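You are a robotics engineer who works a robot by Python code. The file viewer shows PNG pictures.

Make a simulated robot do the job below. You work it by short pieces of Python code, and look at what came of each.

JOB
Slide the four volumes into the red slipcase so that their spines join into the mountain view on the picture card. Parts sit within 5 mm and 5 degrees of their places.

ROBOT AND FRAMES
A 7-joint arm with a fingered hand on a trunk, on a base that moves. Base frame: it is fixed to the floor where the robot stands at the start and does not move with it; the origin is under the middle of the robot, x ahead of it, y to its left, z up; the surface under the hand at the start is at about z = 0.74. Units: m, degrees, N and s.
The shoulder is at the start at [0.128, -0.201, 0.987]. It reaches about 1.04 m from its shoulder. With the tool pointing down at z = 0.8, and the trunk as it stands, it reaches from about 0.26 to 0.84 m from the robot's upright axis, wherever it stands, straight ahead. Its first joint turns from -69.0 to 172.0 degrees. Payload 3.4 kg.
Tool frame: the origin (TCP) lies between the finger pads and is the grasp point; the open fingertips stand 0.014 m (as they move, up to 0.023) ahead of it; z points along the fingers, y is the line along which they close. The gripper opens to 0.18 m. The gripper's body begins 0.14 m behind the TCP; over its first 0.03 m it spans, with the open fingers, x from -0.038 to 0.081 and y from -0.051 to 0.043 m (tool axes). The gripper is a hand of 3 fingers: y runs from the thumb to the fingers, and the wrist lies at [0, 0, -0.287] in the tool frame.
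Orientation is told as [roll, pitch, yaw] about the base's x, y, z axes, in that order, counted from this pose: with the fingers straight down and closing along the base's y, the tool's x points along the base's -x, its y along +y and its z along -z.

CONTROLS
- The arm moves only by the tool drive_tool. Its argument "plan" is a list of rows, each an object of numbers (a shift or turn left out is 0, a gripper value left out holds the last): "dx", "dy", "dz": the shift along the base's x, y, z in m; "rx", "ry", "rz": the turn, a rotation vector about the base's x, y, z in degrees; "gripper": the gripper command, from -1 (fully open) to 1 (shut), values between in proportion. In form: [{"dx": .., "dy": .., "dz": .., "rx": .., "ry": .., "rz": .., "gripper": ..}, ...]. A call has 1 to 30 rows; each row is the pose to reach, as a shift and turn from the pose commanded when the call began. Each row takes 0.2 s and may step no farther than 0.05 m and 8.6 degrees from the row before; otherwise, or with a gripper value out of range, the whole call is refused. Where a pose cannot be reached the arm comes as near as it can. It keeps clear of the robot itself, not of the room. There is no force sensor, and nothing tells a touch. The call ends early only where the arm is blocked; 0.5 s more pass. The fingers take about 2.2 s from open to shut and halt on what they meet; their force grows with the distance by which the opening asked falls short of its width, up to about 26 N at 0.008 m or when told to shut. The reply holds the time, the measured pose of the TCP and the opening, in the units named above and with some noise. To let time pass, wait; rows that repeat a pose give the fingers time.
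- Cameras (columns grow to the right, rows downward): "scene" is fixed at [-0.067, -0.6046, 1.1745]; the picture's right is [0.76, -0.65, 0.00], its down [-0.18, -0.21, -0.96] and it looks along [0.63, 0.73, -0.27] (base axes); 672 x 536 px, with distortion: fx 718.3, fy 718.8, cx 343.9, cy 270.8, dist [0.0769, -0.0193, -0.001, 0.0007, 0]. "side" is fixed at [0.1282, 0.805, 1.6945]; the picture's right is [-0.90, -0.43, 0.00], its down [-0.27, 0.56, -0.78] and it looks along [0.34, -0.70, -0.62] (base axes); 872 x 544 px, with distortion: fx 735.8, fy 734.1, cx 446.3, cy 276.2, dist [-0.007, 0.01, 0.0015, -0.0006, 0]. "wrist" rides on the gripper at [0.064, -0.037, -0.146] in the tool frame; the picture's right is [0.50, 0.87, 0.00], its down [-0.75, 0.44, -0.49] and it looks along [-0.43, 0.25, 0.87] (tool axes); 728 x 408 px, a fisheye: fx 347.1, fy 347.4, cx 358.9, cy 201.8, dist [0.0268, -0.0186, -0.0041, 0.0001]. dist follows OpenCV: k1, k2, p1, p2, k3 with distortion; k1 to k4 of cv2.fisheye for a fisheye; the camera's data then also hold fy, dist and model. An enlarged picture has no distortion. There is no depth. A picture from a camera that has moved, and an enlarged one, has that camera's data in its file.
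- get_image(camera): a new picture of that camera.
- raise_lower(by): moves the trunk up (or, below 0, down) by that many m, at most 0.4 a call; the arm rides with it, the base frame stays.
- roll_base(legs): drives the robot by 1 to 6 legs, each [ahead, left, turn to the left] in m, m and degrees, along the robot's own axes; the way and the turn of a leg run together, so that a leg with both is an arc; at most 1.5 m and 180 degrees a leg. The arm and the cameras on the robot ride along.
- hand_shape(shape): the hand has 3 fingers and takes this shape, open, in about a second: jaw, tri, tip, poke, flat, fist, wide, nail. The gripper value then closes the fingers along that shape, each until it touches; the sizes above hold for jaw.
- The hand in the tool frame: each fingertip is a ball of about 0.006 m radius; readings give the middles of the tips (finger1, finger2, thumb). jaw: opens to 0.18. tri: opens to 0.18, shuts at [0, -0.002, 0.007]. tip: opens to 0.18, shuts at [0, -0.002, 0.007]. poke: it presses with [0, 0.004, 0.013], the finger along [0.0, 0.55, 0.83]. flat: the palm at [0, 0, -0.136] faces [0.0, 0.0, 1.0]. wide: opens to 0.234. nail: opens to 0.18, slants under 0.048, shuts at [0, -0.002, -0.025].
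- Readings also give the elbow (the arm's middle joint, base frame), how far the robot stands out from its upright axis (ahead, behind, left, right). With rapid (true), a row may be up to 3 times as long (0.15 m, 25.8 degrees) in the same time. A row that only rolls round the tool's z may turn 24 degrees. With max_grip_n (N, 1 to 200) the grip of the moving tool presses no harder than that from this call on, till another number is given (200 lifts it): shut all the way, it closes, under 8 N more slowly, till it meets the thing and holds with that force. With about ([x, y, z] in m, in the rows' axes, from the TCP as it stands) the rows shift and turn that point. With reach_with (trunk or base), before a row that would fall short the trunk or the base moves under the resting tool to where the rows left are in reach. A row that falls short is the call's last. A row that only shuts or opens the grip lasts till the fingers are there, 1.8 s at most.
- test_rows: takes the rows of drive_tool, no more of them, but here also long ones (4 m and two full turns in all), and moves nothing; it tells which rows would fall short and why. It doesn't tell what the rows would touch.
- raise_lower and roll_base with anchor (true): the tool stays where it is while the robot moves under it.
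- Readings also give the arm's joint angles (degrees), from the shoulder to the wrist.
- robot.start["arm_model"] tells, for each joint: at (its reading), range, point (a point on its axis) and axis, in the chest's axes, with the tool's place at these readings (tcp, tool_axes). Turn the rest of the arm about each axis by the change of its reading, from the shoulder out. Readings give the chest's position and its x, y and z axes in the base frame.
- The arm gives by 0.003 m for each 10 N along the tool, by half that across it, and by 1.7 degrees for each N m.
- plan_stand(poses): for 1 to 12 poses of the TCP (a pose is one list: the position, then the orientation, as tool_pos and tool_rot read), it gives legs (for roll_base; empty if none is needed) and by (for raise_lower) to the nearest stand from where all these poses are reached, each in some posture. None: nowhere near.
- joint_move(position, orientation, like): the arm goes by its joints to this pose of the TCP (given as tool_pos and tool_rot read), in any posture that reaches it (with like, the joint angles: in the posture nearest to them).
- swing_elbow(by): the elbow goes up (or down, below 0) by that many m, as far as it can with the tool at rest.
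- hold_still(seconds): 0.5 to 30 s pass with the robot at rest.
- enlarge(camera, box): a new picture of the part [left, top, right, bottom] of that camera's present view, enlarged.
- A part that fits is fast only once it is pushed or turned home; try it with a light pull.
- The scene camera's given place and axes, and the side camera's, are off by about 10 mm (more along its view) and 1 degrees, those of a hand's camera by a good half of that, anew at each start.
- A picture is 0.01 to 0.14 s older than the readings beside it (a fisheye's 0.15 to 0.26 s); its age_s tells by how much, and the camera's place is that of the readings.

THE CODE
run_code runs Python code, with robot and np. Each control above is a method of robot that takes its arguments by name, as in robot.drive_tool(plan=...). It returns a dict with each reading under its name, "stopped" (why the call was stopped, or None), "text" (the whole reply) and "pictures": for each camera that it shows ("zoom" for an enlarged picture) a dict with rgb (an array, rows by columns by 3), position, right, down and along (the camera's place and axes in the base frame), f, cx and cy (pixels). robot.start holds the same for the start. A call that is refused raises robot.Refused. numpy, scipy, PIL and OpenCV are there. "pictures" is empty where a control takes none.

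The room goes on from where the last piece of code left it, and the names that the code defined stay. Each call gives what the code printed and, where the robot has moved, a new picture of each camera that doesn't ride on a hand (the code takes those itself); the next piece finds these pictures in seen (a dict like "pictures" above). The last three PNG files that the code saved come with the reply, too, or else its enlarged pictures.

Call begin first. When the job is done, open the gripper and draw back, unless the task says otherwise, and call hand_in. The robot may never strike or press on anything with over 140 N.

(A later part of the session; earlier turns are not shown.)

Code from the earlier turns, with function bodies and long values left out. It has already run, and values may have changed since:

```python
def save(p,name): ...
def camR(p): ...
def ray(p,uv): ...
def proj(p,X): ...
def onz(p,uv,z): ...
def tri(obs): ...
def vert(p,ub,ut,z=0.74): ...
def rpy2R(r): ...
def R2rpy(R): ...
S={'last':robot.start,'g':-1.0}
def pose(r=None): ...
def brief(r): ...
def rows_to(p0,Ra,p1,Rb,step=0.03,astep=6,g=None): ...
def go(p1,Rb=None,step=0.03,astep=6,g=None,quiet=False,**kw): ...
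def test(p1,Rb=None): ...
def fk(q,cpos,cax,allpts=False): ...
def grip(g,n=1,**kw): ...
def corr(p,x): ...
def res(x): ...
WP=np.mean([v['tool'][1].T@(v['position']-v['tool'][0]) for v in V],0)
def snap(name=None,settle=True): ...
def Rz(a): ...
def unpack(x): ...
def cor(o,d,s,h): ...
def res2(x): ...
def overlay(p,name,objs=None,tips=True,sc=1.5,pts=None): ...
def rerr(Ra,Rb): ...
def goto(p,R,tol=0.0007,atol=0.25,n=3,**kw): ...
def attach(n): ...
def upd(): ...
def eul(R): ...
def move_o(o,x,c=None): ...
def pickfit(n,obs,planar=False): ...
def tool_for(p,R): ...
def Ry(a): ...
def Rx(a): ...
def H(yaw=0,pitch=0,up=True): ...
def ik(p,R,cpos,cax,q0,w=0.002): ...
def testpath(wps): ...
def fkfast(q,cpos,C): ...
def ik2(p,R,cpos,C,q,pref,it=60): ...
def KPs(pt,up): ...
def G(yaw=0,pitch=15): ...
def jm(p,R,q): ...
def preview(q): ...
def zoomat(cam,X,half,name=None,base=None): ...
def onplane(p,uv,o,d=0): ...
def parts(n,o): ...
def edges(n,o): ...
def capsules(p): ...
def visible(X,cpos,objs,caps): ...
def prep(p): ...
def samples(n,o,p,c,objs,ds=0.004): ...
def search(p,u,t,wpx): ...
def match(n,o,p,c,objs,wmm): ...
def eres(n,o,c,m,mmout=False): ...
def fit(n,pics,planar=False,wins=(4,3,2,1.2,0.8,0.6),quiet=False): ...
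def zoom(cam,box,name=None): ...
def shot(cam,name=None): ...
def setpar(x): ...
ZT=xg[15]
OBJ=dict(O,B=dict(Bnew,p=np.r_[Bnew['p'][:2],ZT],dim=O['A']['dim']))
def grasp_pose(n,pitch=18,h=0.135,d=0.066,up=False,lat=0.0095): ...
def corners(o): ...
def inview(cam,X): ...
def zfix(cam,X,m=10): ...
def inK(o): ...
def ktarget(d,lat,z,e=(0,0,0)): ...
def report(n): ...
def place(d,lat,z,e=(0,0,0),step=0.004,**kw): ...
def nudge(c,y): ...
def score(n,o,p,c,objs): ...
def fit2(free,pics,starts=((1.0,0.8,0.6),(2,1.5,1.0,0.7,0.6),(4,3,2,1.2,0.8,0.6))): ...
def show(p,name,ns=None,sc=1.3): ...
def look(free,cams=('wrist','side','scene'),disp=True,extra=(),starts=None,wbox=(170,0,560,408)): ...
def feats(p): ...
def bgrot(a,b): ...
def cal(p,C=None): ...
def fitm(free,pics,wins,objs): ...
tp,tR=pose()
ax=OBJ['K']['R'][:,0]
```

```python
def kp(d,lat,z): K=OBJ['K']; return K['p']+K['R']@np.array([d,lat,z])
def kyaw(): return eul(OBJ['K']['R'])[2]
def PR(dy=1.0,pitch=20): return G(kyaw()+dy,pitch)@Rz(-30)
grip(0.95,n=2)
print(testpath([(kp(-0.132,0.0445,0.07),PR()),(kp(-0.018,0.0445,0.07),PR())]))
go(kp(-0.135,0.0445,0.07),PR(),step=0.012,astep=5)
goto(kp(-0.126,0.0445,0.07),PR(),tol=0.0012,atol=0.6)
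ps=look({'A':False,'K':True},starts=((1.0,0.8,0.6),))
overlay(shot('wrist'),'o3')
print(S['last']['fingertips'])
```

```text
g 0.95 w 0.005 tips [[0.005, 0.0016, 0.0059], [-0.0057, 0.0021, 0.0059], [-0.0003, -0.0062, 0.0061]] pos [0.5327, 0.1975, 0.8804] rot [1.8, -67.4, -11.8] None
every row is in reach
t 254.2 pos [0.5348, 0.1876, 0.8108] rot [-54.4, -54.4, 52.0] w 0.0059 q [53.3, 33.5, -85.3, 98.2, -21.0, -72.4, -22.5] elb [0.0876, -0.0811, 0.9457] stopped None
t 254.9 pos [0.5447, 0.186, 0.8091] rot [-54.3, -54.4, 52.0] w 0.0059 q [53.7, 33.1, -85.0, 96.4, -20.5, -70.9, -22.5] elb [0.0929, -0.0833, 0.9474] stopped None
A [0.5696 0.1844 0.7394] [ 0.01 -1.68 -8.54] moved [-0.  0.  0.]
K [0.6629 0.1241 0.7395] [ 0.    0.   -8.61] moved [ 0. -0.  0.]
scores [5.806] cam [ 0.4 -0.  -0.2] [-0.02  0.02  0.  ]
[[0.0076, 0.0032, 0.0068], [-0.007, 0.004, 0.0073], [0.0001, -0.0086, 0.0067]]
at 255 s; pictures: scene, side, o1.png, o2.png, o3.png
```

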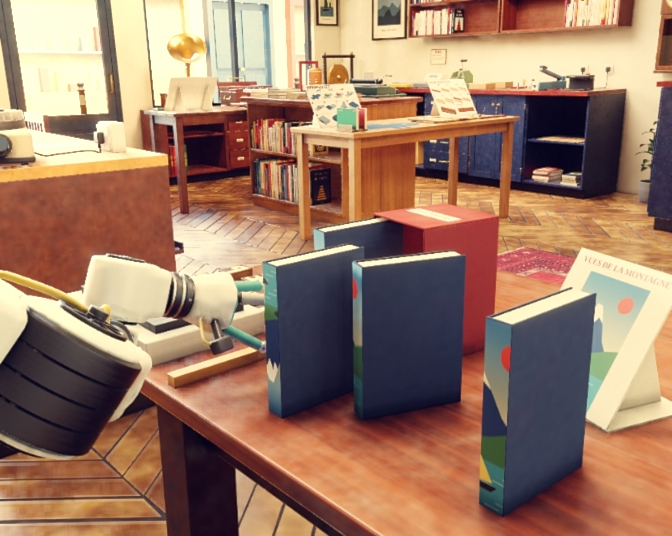

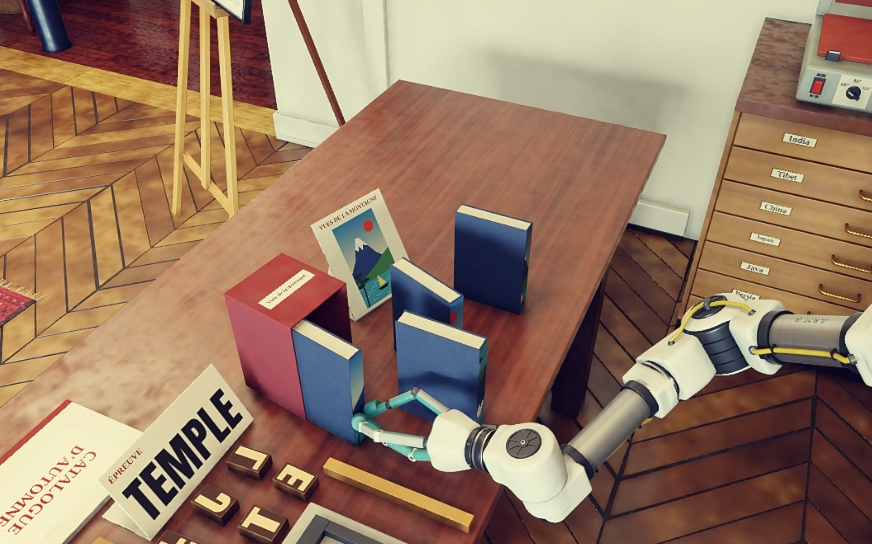

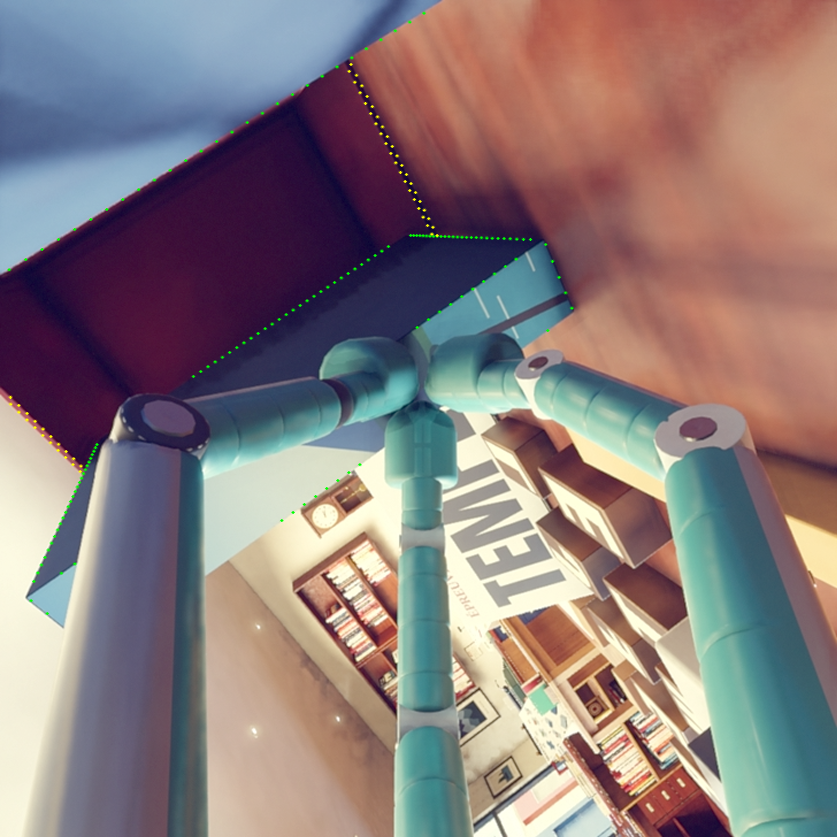

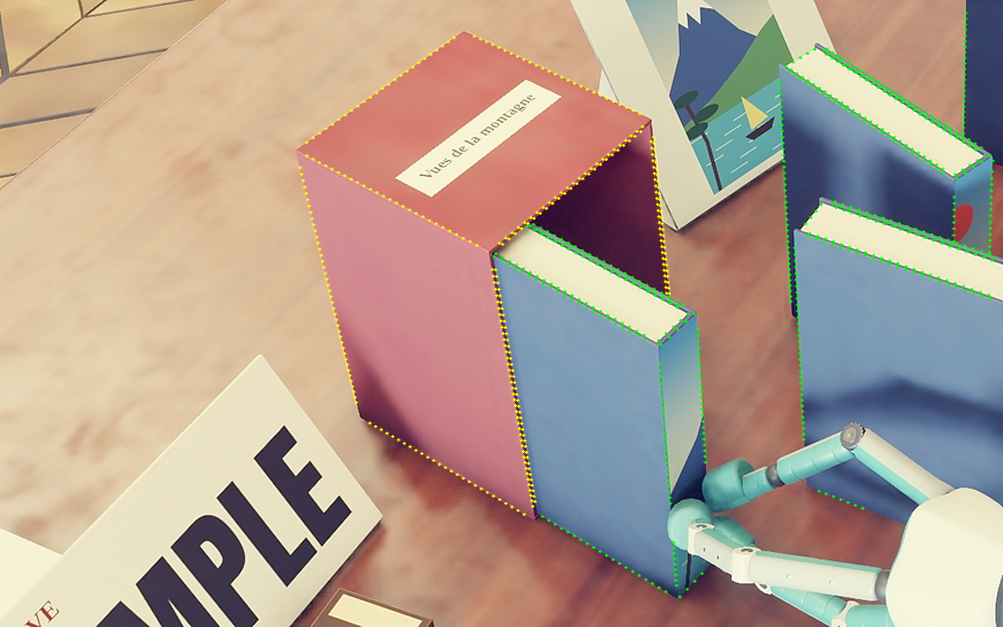

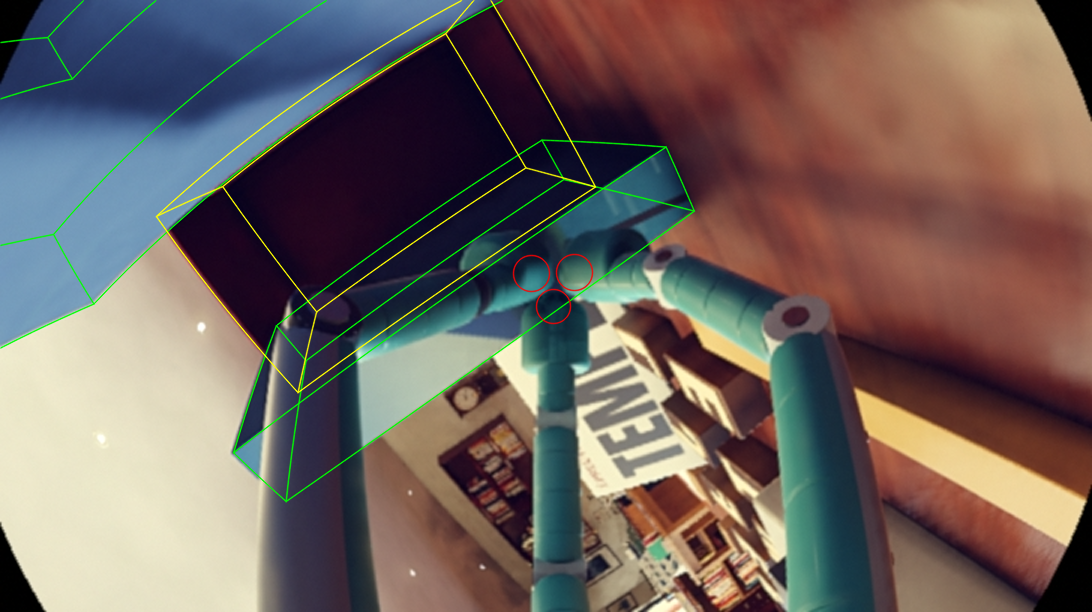

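```python
def rel(v,step=0.004,rot=None,about=None):
    v=OBJ['K']['R']@np.array(v,float); n=int(max(1,np.ceil(np.linalg.norm(v)/step))); rv=np.zeros(3) if rot is None else OBJ['K']['R']@np.array(rot,float)
    rows=[dict(zip(['dx','dy','dz','rx','ry','rz'],map(float,np.r_[v,rv]*i/n))) for i in range(1,n+1)]
    kw={} if about is None else {'about':list(map(float,about))}
    r=robot.drive_tool(plan=rows,**kw); S['last']=r; brief(r)
    if r['stopped']: print(r['text'])
    K=OBJ['K']; print('tcp in case',np.round(K['R'].T@(pose()[0]-K['p'])*1e3,1)); return r
def guess(n,d,lat,z,e=(0,0,0)): OBJ[n]=dict(OBJ[n],**dict(zip('pR',ktarget(d,lat,z,e))))
rel([0.05,0,0.001])
guess('A',-0.057,0.0457,0.003)
ps=look({'A':False,'K':True}); report('A')
```

```text
t 258.3 pos [0.5947, 0.1804, 0.809] rot [-54.3, -54.4, 52.0] w 0.0052 q [56.9, 30.6, -84.8, 87.8, -18.1, -64.8, -22.2] elb [0.1119, -0.0675, 0.9605] stopped None
tcp in case [-75.9  45.5  69.5]
A [0.6112 0.1781 0.7425] [ 0.02  0.01 -8.42] moved [-2.1  0.5 -0. ]
K [0.6633 0.1241 0.7395] [ 0.    0.   -8.67] moved [ 0.3 -0.1  0. ]
scores [5.702, 5.728, 5.728] cam [ 0.5 -0.2  0.2] [-0.01 -0.02 -0.02]
A in case: p [-59.6  45.5   3. ] rpy [0.02 0.01 0.25]
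   fore L bot [79.9 60.8  3. ]   fore L top [ 79.9  60.7 202.5]   fore R bot [80.  31.5  3. ]   fore R top [ 80.   31.4 202.5]   spine L bot [-59.7  60.2   3. ]   spine L top [-59.6  60.1 202.5]
at 259 s; pictures: scene, side, o1.png, o2.png, o3.png
```

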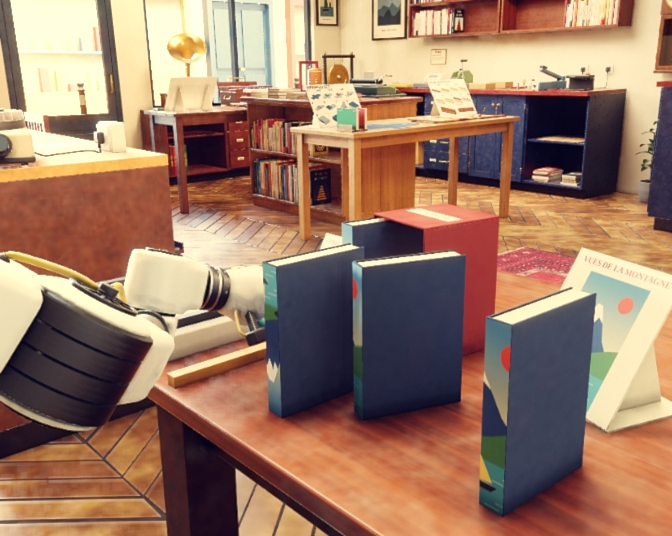

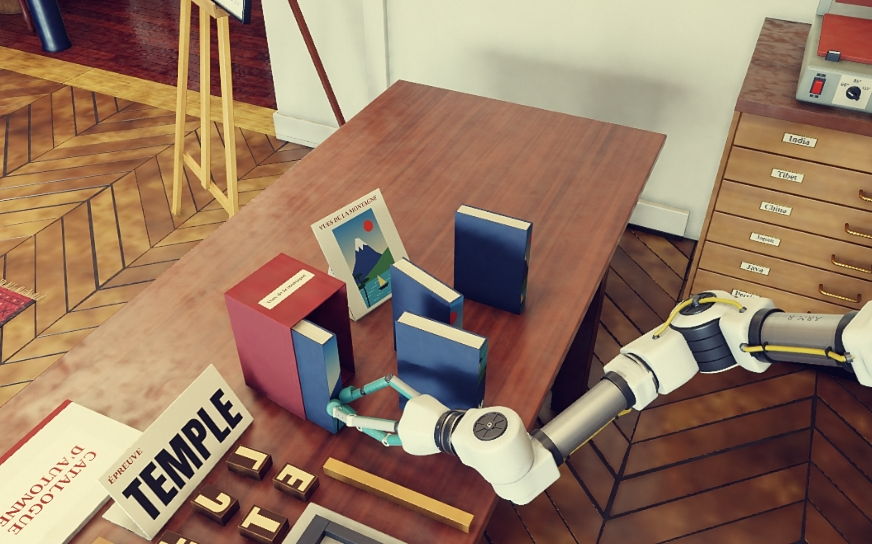

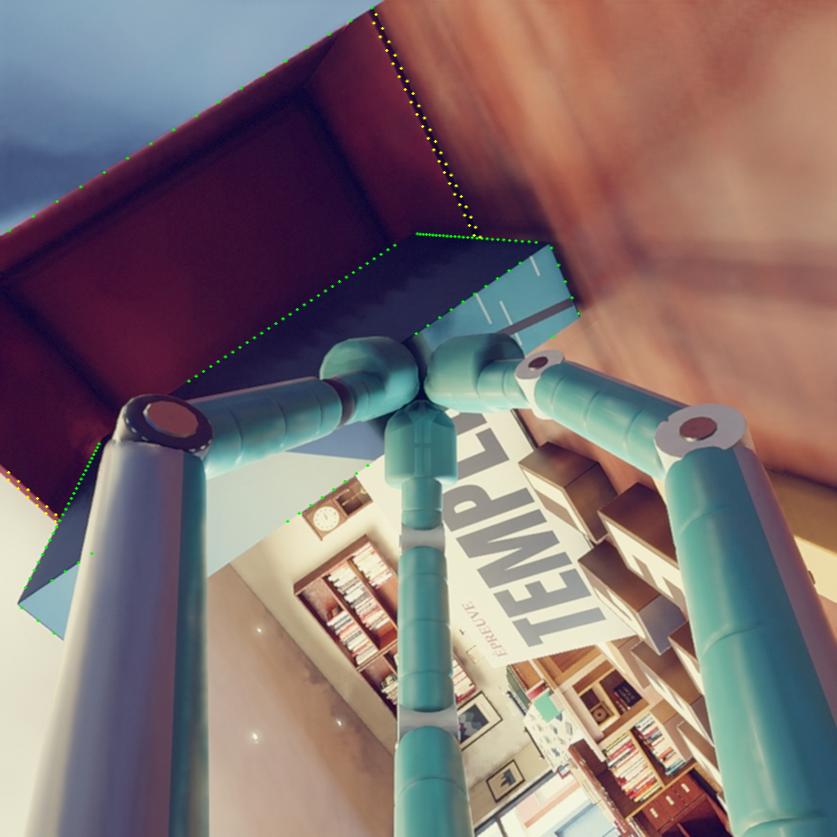

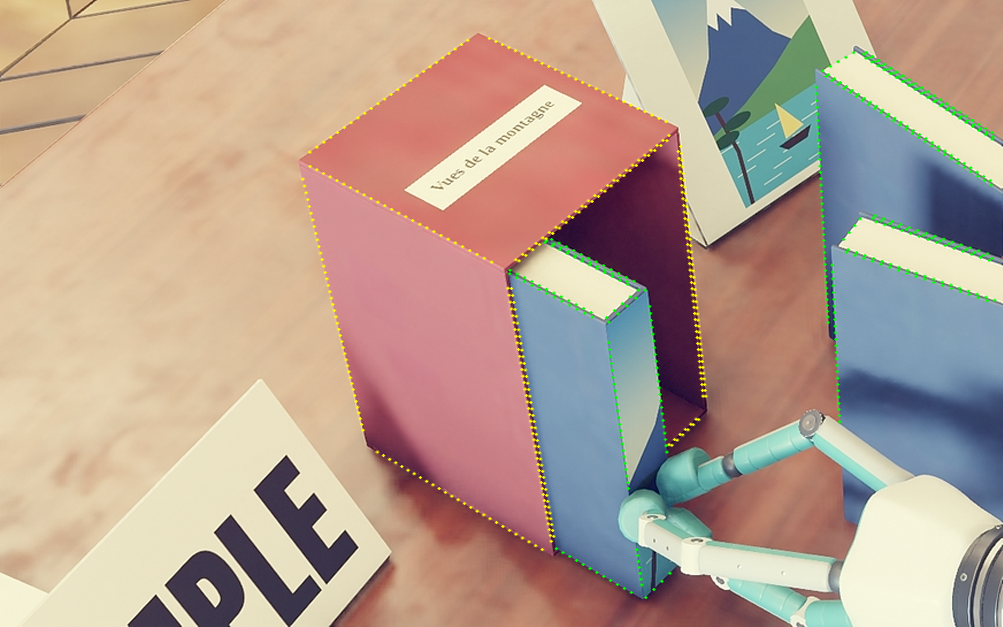

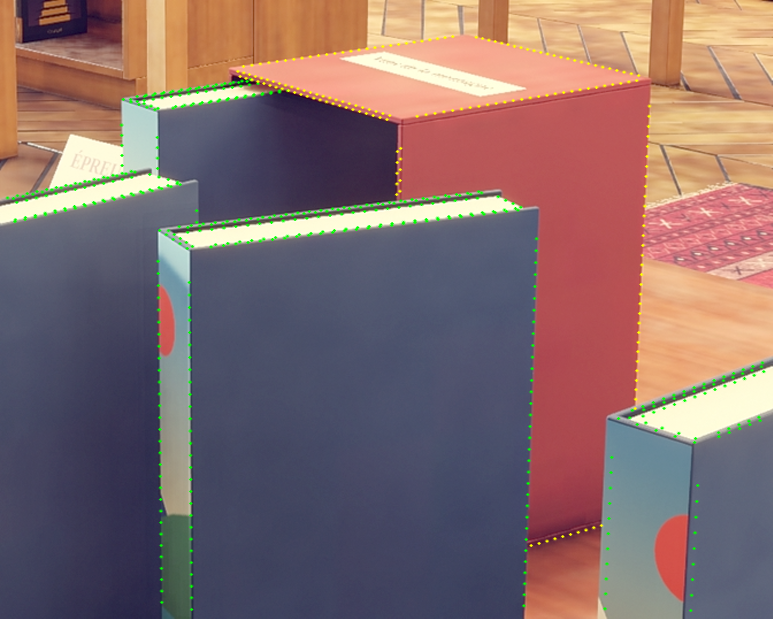

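```python
rel([0.051,0.0004,0.0005])
guess('A',-0.0086,0.0459,0.003)
ps=look({'A':False,'K':True},disp=False); report('A')
rel([0.0065,0,0],step=0.001)
guess('A',-0.003,0.0459,0.003)
S['Kwide']=True
ps=look({'A':False,'K':True}); report('A')
```

```text
t 262.0 pos [0.6444, 0.1721, 0.8095] rot [-54.3, -54.4, 51.9] w 0.0053 q [59.5, 27.1, -83.7, 77.4, -16.2, -57.7, -22.7] elb [0.1274, -0.0438, 0.9654] stopped None
tcp in case [-25.9  44.6  70. ]
A [0.6623 0.1707 0.7428] [ 0.2   0.07 -8.3 ] moved [0.7 0.1 0.2]
K [0.6634 0.124  0.7395] [ 0.    0.   -8.66] moved [ 0.2 -0.   0. ]
scores [5.461, 5.473, 5.602] cam [0.8 0.5 0.2] [ 0.   -0.01  0.04]
A in case: p [-8.1 46.   3.3] rpy [0.2  0.07 0.36]
   fore L bot [131.3  61.5   3.2]   fore L top [131.5  60.8 202.7]   fore R bot [131.5  32.2   3.1]   fore R top [131.7  31.5 202.6]   spine L bot [-8.2 60.7  3.4]   spine L top [ -8.   60.  202.9]
t 264.2 pos [0.6501, 0.1721, 0.8107] rot [-54.3, -54.4, 52.1] w 0.0069 q [59.7, 26.7, -83.6, 76.1, -16.2, -56.8, -22.7] elb [0.1259, -0.0434, 0.9679] stopped None
tcp in case [-20.4  45.5  71.2]
A [0.6665 0.1698 0.7429] [ 0.04  0.14 -8.4 ] moved [-0.6  0.2  0.2]
K [0.6636 0.1241 0.7395] [ 0.    0.   -8.68] moved [ 0.1  0.  -0. ]
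scores [5.602, 5.601, 5.66] cam [ 1.1 -0.2 -0. ] [ 0.01  0.01 -0.02]
A in case: p [-4.  45.7  3.4] rpy [0.04 0.14 0.28]
   fore L bot [135.5  61.    3.1]   fore L top [136.   60.9 202.6]   fore R bot [135.6  31.7   3. ]   fore R top [136.1  31.5 202.6]   spine L bot [-4.1 60.3  3.4]   spine L top [ -3.6  60.2 202.9]
at 265 s; pictures: scene, side, o1.png, o2.png, o3.png
```

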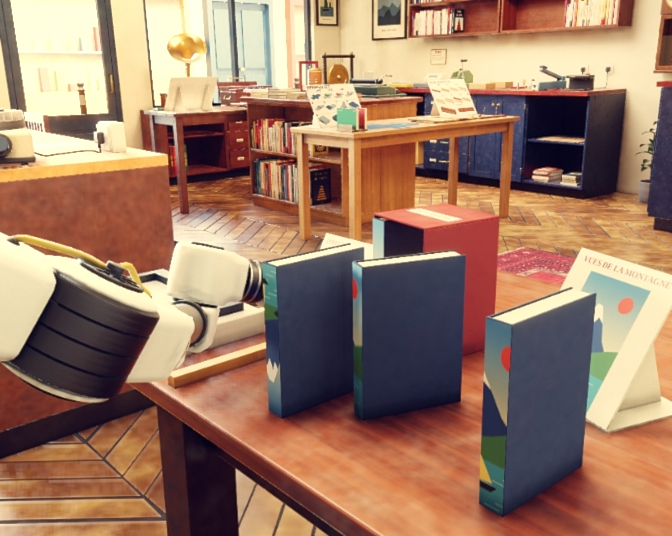

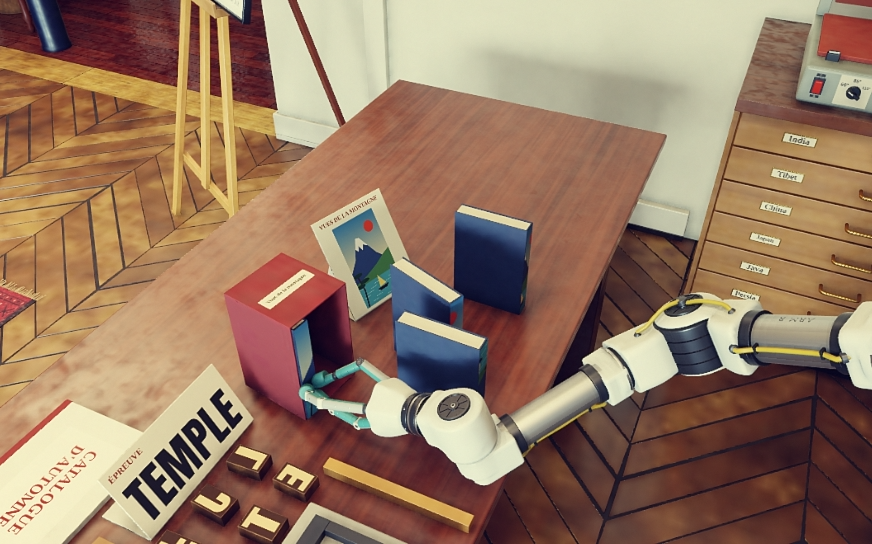

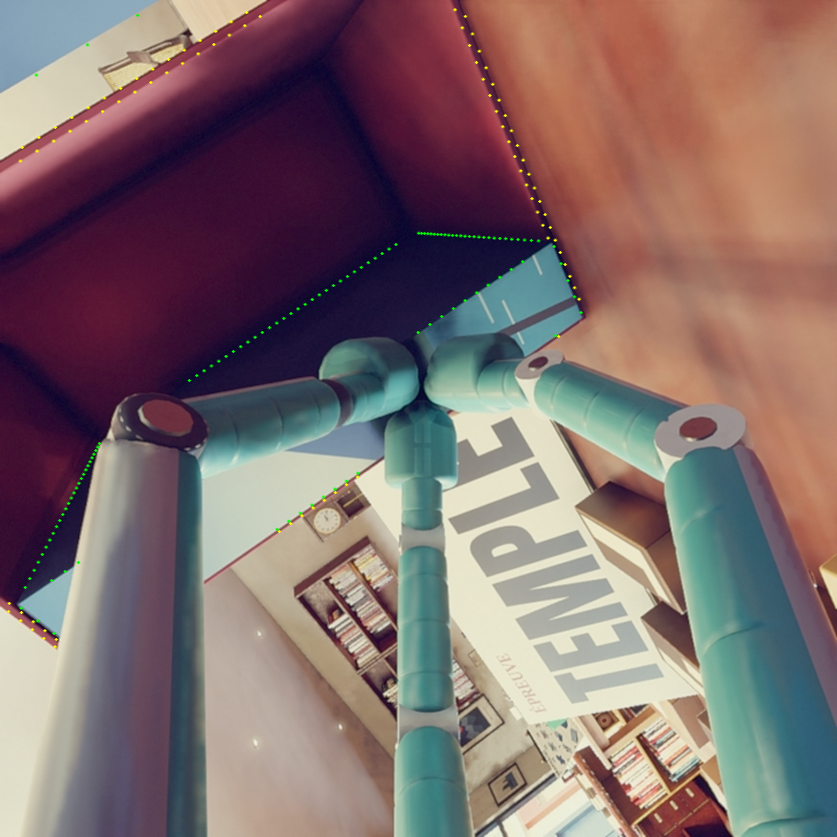

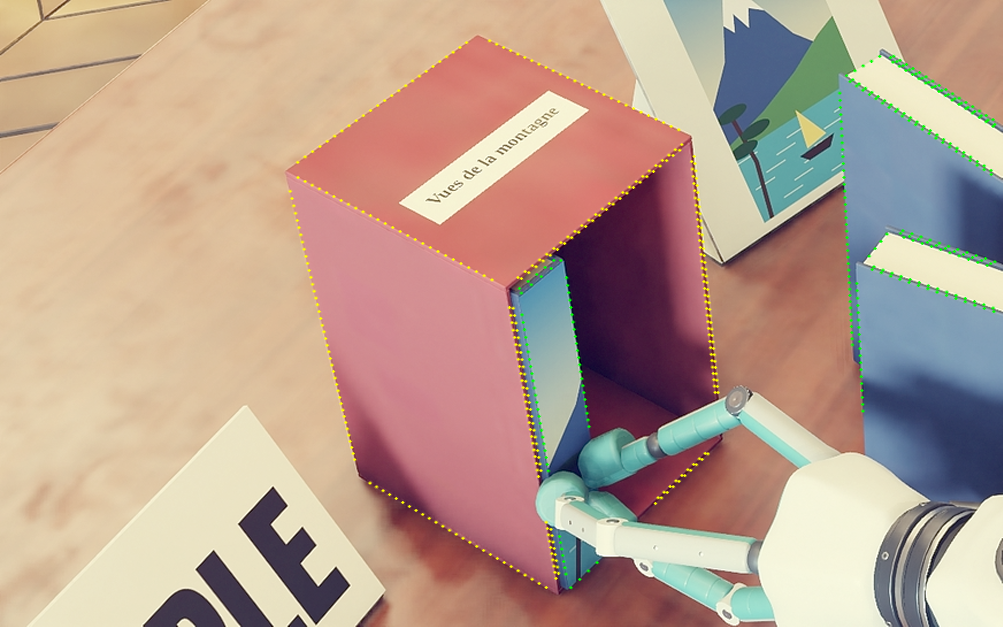

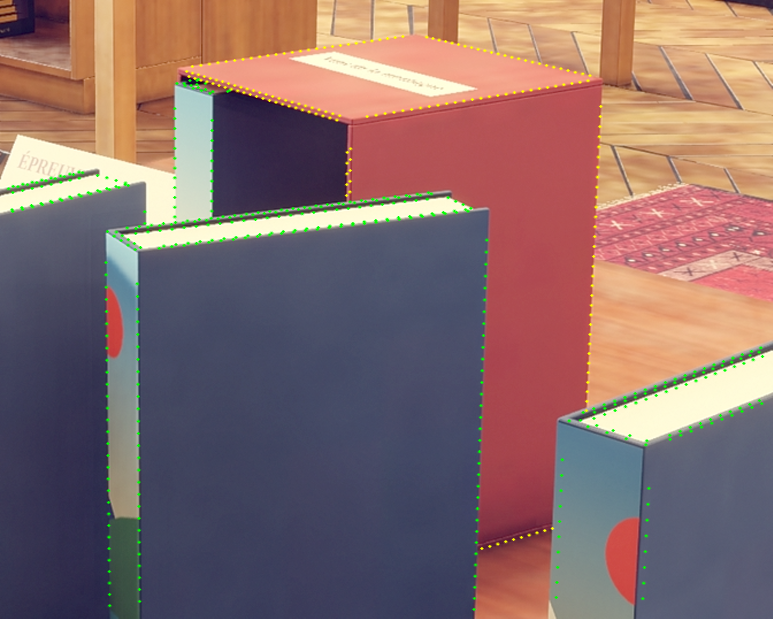

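```python
S['Kwide']=False
D0=dict(OBJ['D']); print(D0['p'],eul(D0['R']))
ps=look({'D':False},cams=('side','scene'),disp=False)
show(ps[0],'o1',sc=1.15)
tp,tR=pose(); print('camera',tp+tR@WP,cal(shot('wrist'))['position'])
rel([-0.04,0.006,0.004],step=0.006)
ps=look({'D':False},cams=('side','scene'),disp=False)
show(ps[0],'o2',sc=1.15); show(ps[1],'o3',sc=1.15)
```

```text
[0.4067 0.0846 0.7395] [ 0.      0.     -0.6081]
D [0.4065 0.0843 0.7394] [-0.12  0.05 -0.66] moved [-0.1 -0.1 -0.1]
scores [6.039, 6.039, 6.038] cam [0. 0. 0.] [0. 0. 0.]
camera [0.4935 0.1298 0.826 ] [0.4926 0.1212 0.8303]
t 267.1 pos [0.6135, 0.1828, 0.8144] rot [-54.1, -54.4, 51.9] w 0.0058 q [58.3, 28.9, -84.4, 84.4, -16.8, -62.9, -22.8] elb [0.1199, -0.056, 0.9601] stopped None
tcp in case [-58.3  50.5  74.9]
D [0.4065 0.0843 0.7394] [-0.11  0.05 -0.64] moved [ 0.  0. -0.]
scores [6.016, 6.015, 6.015] cam [0. 0. 0.] [0. 0. 0.]
at 268 s; pictures: scene, side, o1.png, o2.png, o3.png
```

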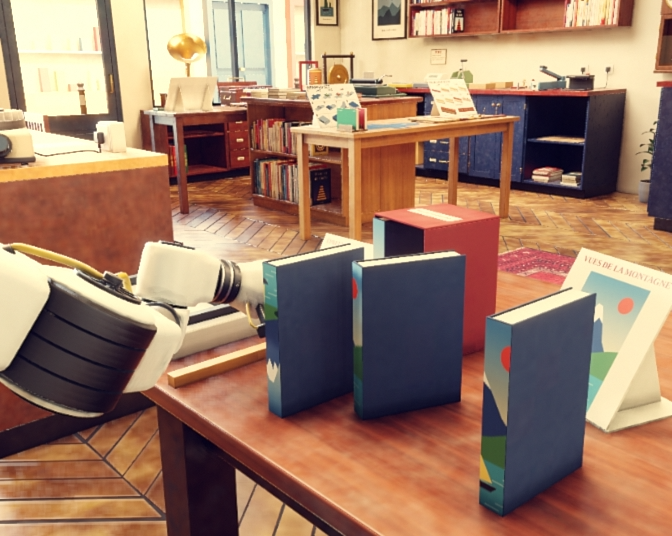

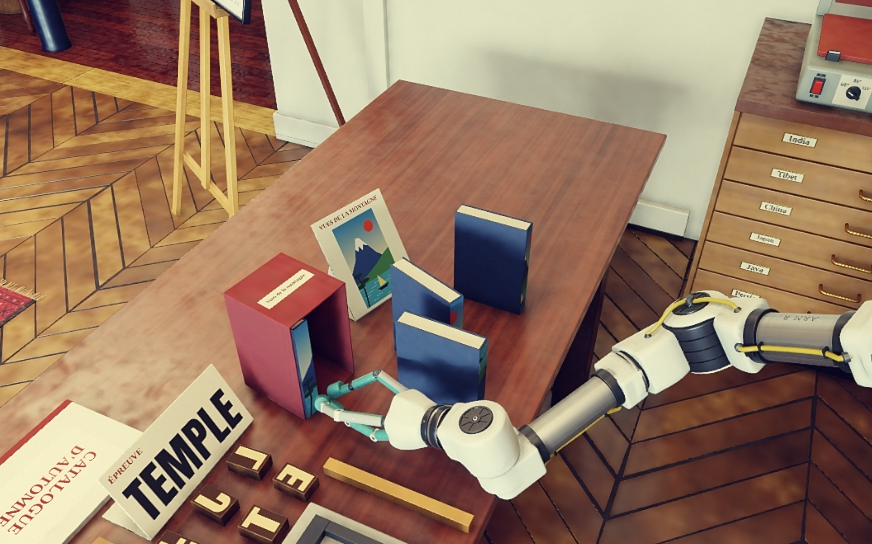

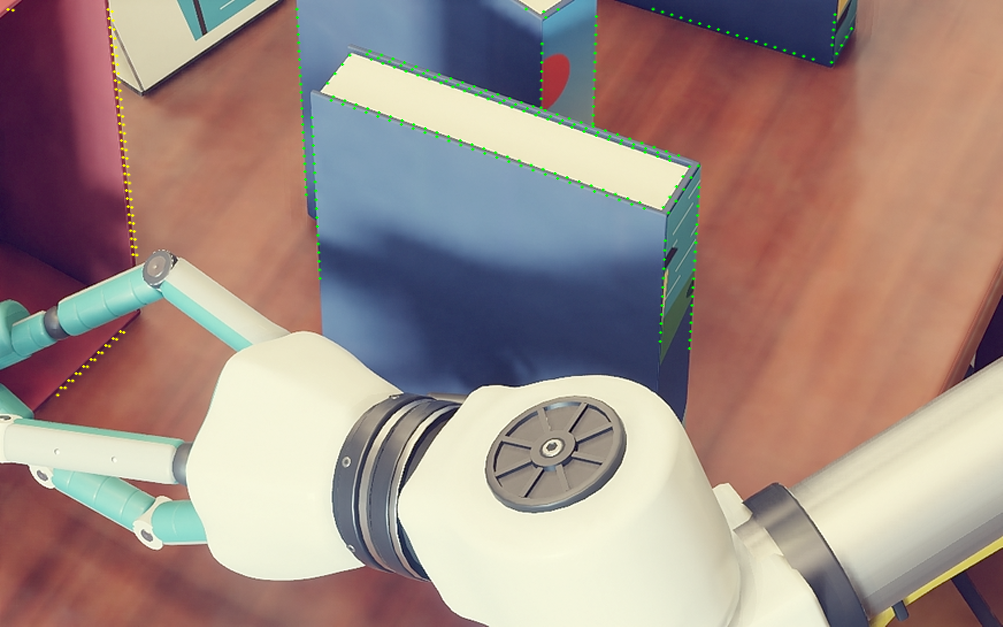

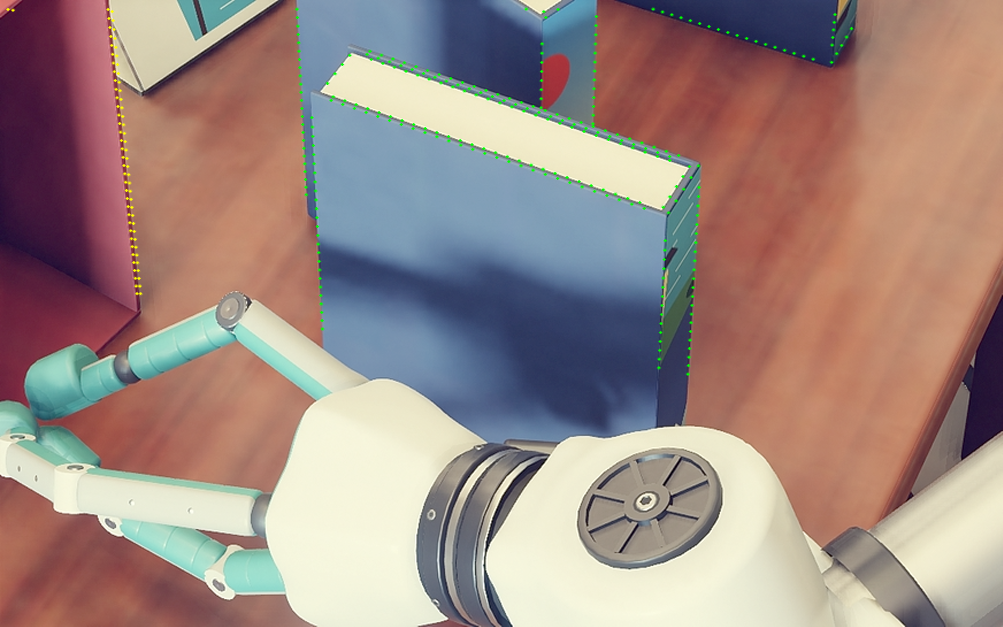

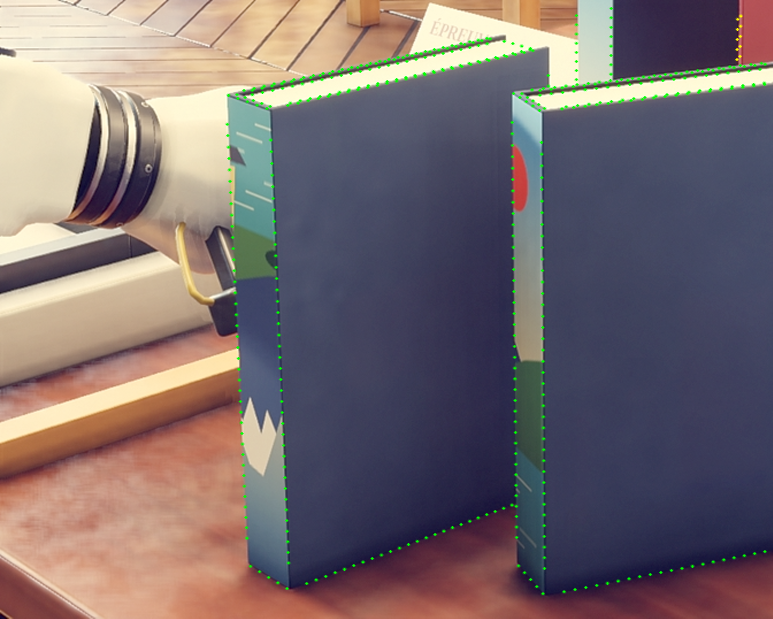

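```python
OBJ['D']=dict(OBJ['D'],p=np.r_[OBJ['D']['p'][:2],ZT],R=Rz(-0.63))
go(kp(-0.15,0.062,0.15),G(-8,15),step=0.015,astep=5)
r=robot.roll_base(legs=[[-0.11,-0.0,0]]); S['last']=r; brief(r); print(r['robot x, y, heading'])
go((0.34,0.19,0.92),G(0,5),step=0.02)
go((0.34,0.075,0.9),G(0,0),step=0.02)
grip(0.1)
def roll_rows(a,st=8):
    z=pose()[1][:,2]; n=int(np.ceil(abs(a)/st)); return [dict(zip(['rx','ry','rz'],map(float,z*a*i/n))) for i in range(1,n+1)]
print(robot.test_rows(plan=roll_rows(-180))['text'])
```

```text
t 269.7 pos [0.5244, 0.2084, 0.8895] rot [-0.3, -74.7, -8.0] w 0.0059 q [49.2, 30.4, -75.0, 104.8, -24.7, -77.9, -3.1] elb [0.0805, -0.0669, 0.9258] stopped None
t 271.4 pos [0.4133, 0.2074, 0.8906] rot [0.3, -75.1, -8.5] w 0.0059 q [49.1, 30.4, -75.0, 104.6, -25.3, -77.7, -2.6] elb [-0.0282, -0.0662, 0.9271] stopped None
[-0.3235, 0.2975, 0.5]
t 273.0 pos [0.3393, 0.1897, 0.9197] rot [1.1, -85.0, -1.3] w 0.0059 q [43.0, 42.6, -77.7, 116.6, -41.1, -71.8, 3.8] elb [-0.0855, -0.1393, 0.9353] stopped None
t 274.7 pos [0.3407, 0.0744, 0.8995] rot [-27.3, -89.7, 27.6] w 0.0059 q [37.9, 58.1, -74.8, 112.0, -53.3, -59.4, 22.9] elb [-0.1459, -0.2092, 0.9837] stopped None
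g 0.1 w 0.0805 tips [[0.041, 0.0226, 0.006], [-0.0408, 0.0231, 0.0068], [-0.0006, -0.0459, 0.0069]] pos [0.3406, 0.0746, 0.8996] rot [-26.9, -89.6, 27.1] None
every row is in reach
fingertips at the last pose, as now bent (base frame): [[0.348, 0.052, 0.94], [0.347, 0.052, 0.859], [0.348, 0.121, 0.899]]
at 276 s; pictures: scene, side
```

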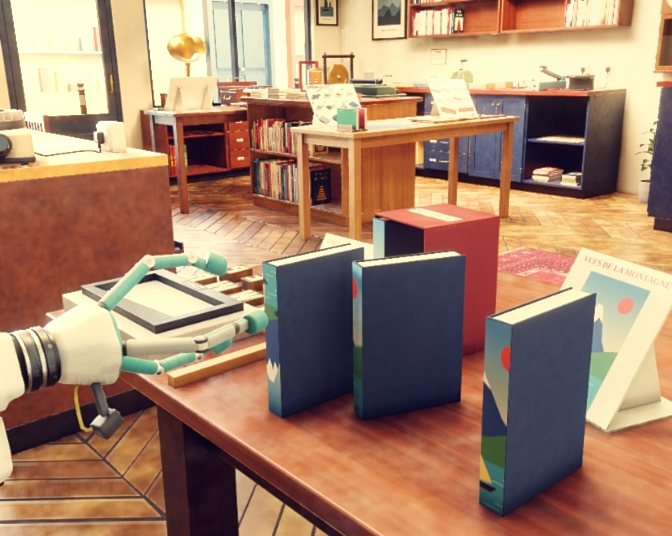

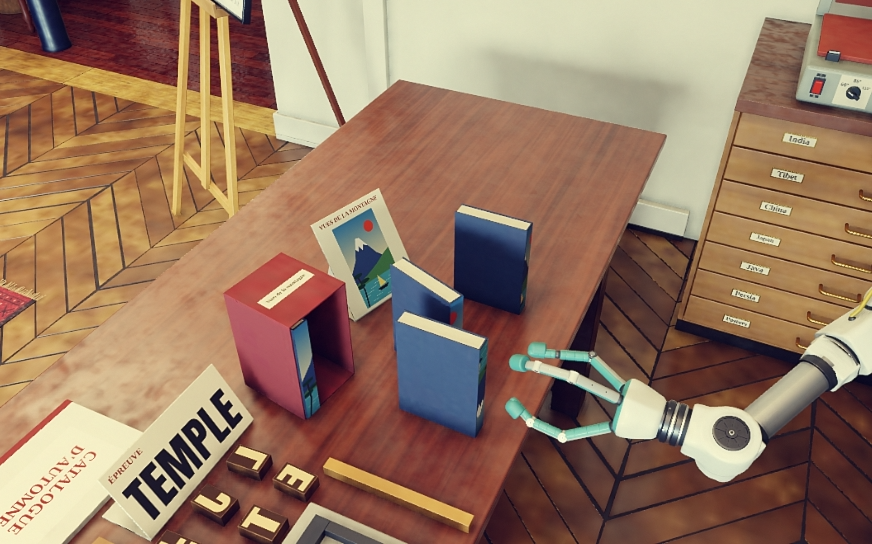

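```python
r=robot.drive_tool(plan=roll_rows(-180,12)); S['last']=r; brief(r)
tp,tR,ax=grasp_pose('D',pitch=0,h=0.1,d=0.0625,up=True,lat=0.0085)
goto(tp-ax*0.1,tR,step=0.02,tol=0.0015,atol=0.5)
print(testpath([(tp,tR),(tp+[0,0,0.05],tR),(tp+[0,0.075,0.05],tR),(tp+[0,0.075,0.05],tR@Rz(90)),(tp+[0,0.075,0.05],tR@Rz(179))]))
overlay(shot('wrist'),'o1')
```

```text
t 279.5 pos [0.3409, 0.0746, 0.8997] rot [2.3, 89.1, -177.6] w 0.0806 q [63.6, 59.6, -106.0, 113.0, -48.1, -69.4, -147.4] elb [-0.0932, -0.2134, 1.0483] stopped None
t 281.0 pos [0.3688, 0.0769, 0.8399] rot [156.8, 89.8, -23.7] w 0.0806 q [59.8, 53.1, -105.8, 100.0, -52.3, -68.6, -140.3] elb [-0.0715, -0.1876, 1.0174] stopped None
every row is in reach
at 281 s; pictures: scene, side, o1.png
```

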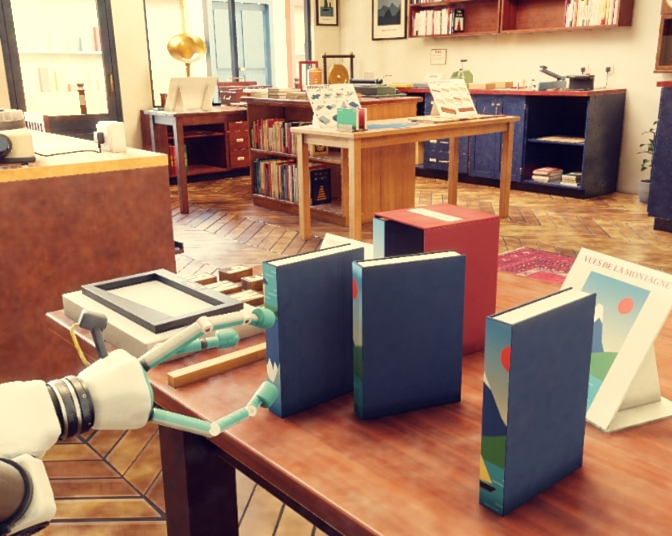

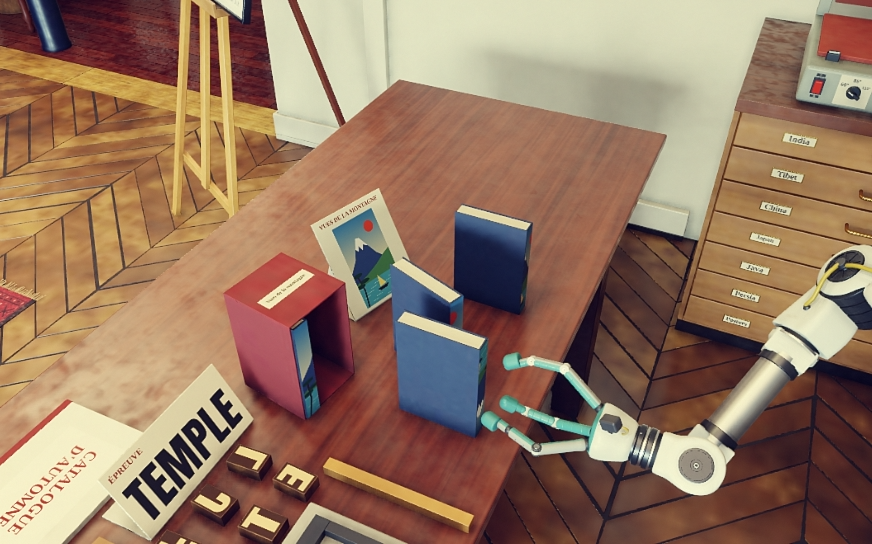

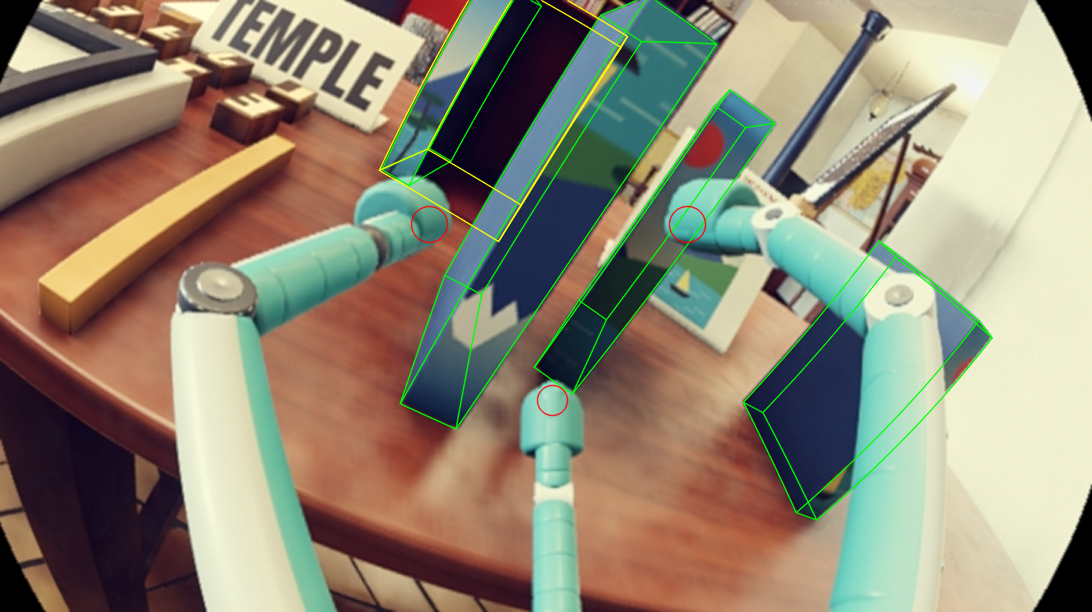

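```python
go(tp-ax*0.008,tR,step=0.015); goto(tp,tR,tol=0.001,atol=0.5)
for g in [0.35,0.5,0.56]: grip(g,n=2)
for g in [0.6,0.66]: grip(g,n=3)
attach('D')
go(pose()[0]+[0,0,0.02],tR,step=0.005)
S['refs']=[]
ps=look('D',starts=((2,1.5,1.0,0.7,0.6),(6,4,3,2,1.2,0.8,0.6))); print(S['held'][1],S['last']['fingertips'])
```

```text
t 283.0 pos [0.462, 0.0751, 0.838] rot [137.1, 90.0, -43.3] w 0.0806 q [64.2, 46.2, -104.0, 85.1, -49.4, -59.2, -136.1] elb [-0.0307, -0.1549, 1.0188] stopped None
t 285.5 pos [0.4694, 0.0743, 0.8419] rot [-38.7, 89.8, 140.4] w 0.0806 q [64.5, 45.5, -103.6, 84.0, -48.6, -58.5, -136.2] elb [-0.0291, -0.1541, 1.0175] stopped None
g 0.35 w 0.0576 tips [[0.0295, 0.0166, 0.0076], [-0.0297, 0.0168, 0.0067], [0.0001, -0.0348, 0.0073]] pos [0.4694, 0.0742, 0.8419] rot [-37.1, 90.0, 142.0] None
g 0.5 w 0.0445 tips [[0.0251, 0.015, 0.0077], [-0.0255, 0.0156, 0.009], [0.0003, -0.029, 0.0067]] pos [0.4694, 0.0741, 0.8419] rot [-36.2, 90.0, 142.8] None
g 0.56 w 0.0389 tips [[0.0231, 0.0142, 0.0076], [-0.0227, 0.0142, 0.0074], [-0.0003, -0.027, 0.0079]] pos [0.4692, 0.0744, 0.842] rot [-41.3, 89.9, 137.8] None
g 0.6 w 0.038 tips [[0.0182, 0.0105, 0.0058], [-0.017, 0.0115, 0.006], [0.0002, -0.0272, 0.0071]] pos [0.4696, 0.0742, 0.8418] rot [-25.9, 89.9, 153.2] None
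g 0.66 w 0.036 tips [[0.01, 0.0086, 0.004], [-0.0087, 0.0097, 0.0041], [-0.0001, -0.0274, 0.0072]] pos [0.4696, 0.0739, 0.8419] rot [-11.3, 90.0, 167.8] None
t 294.1 pos [0.4696, 0.0744, 0.8611] rot [4.6, 89.8, -176.4] w 0.0369 q [66.9, 47.0, -104.6, 87.4, -46.2, -59.0, -138.4] elb [-0.0294, -0.1563, 1.0287] stopped None
D [0.4072 0.0889 0.7582] [ 0.96 -0.84 -0.81] moved [-0.9  2.4  0.5]
scores [6.092, 6.078] cam [ 0.7  0.8 -0.6] [0.01 0.04 0.01]
[-0.1032 -0.0136 -0.0624] [[0.0075, 0.0081, 0.004], [-0.0101, 0.0079, 0.0041], [-0.0014, -0.029, 0.0058]]
at 295 s; pictures: scene, side, o1.png, o2.png, o3.png
```

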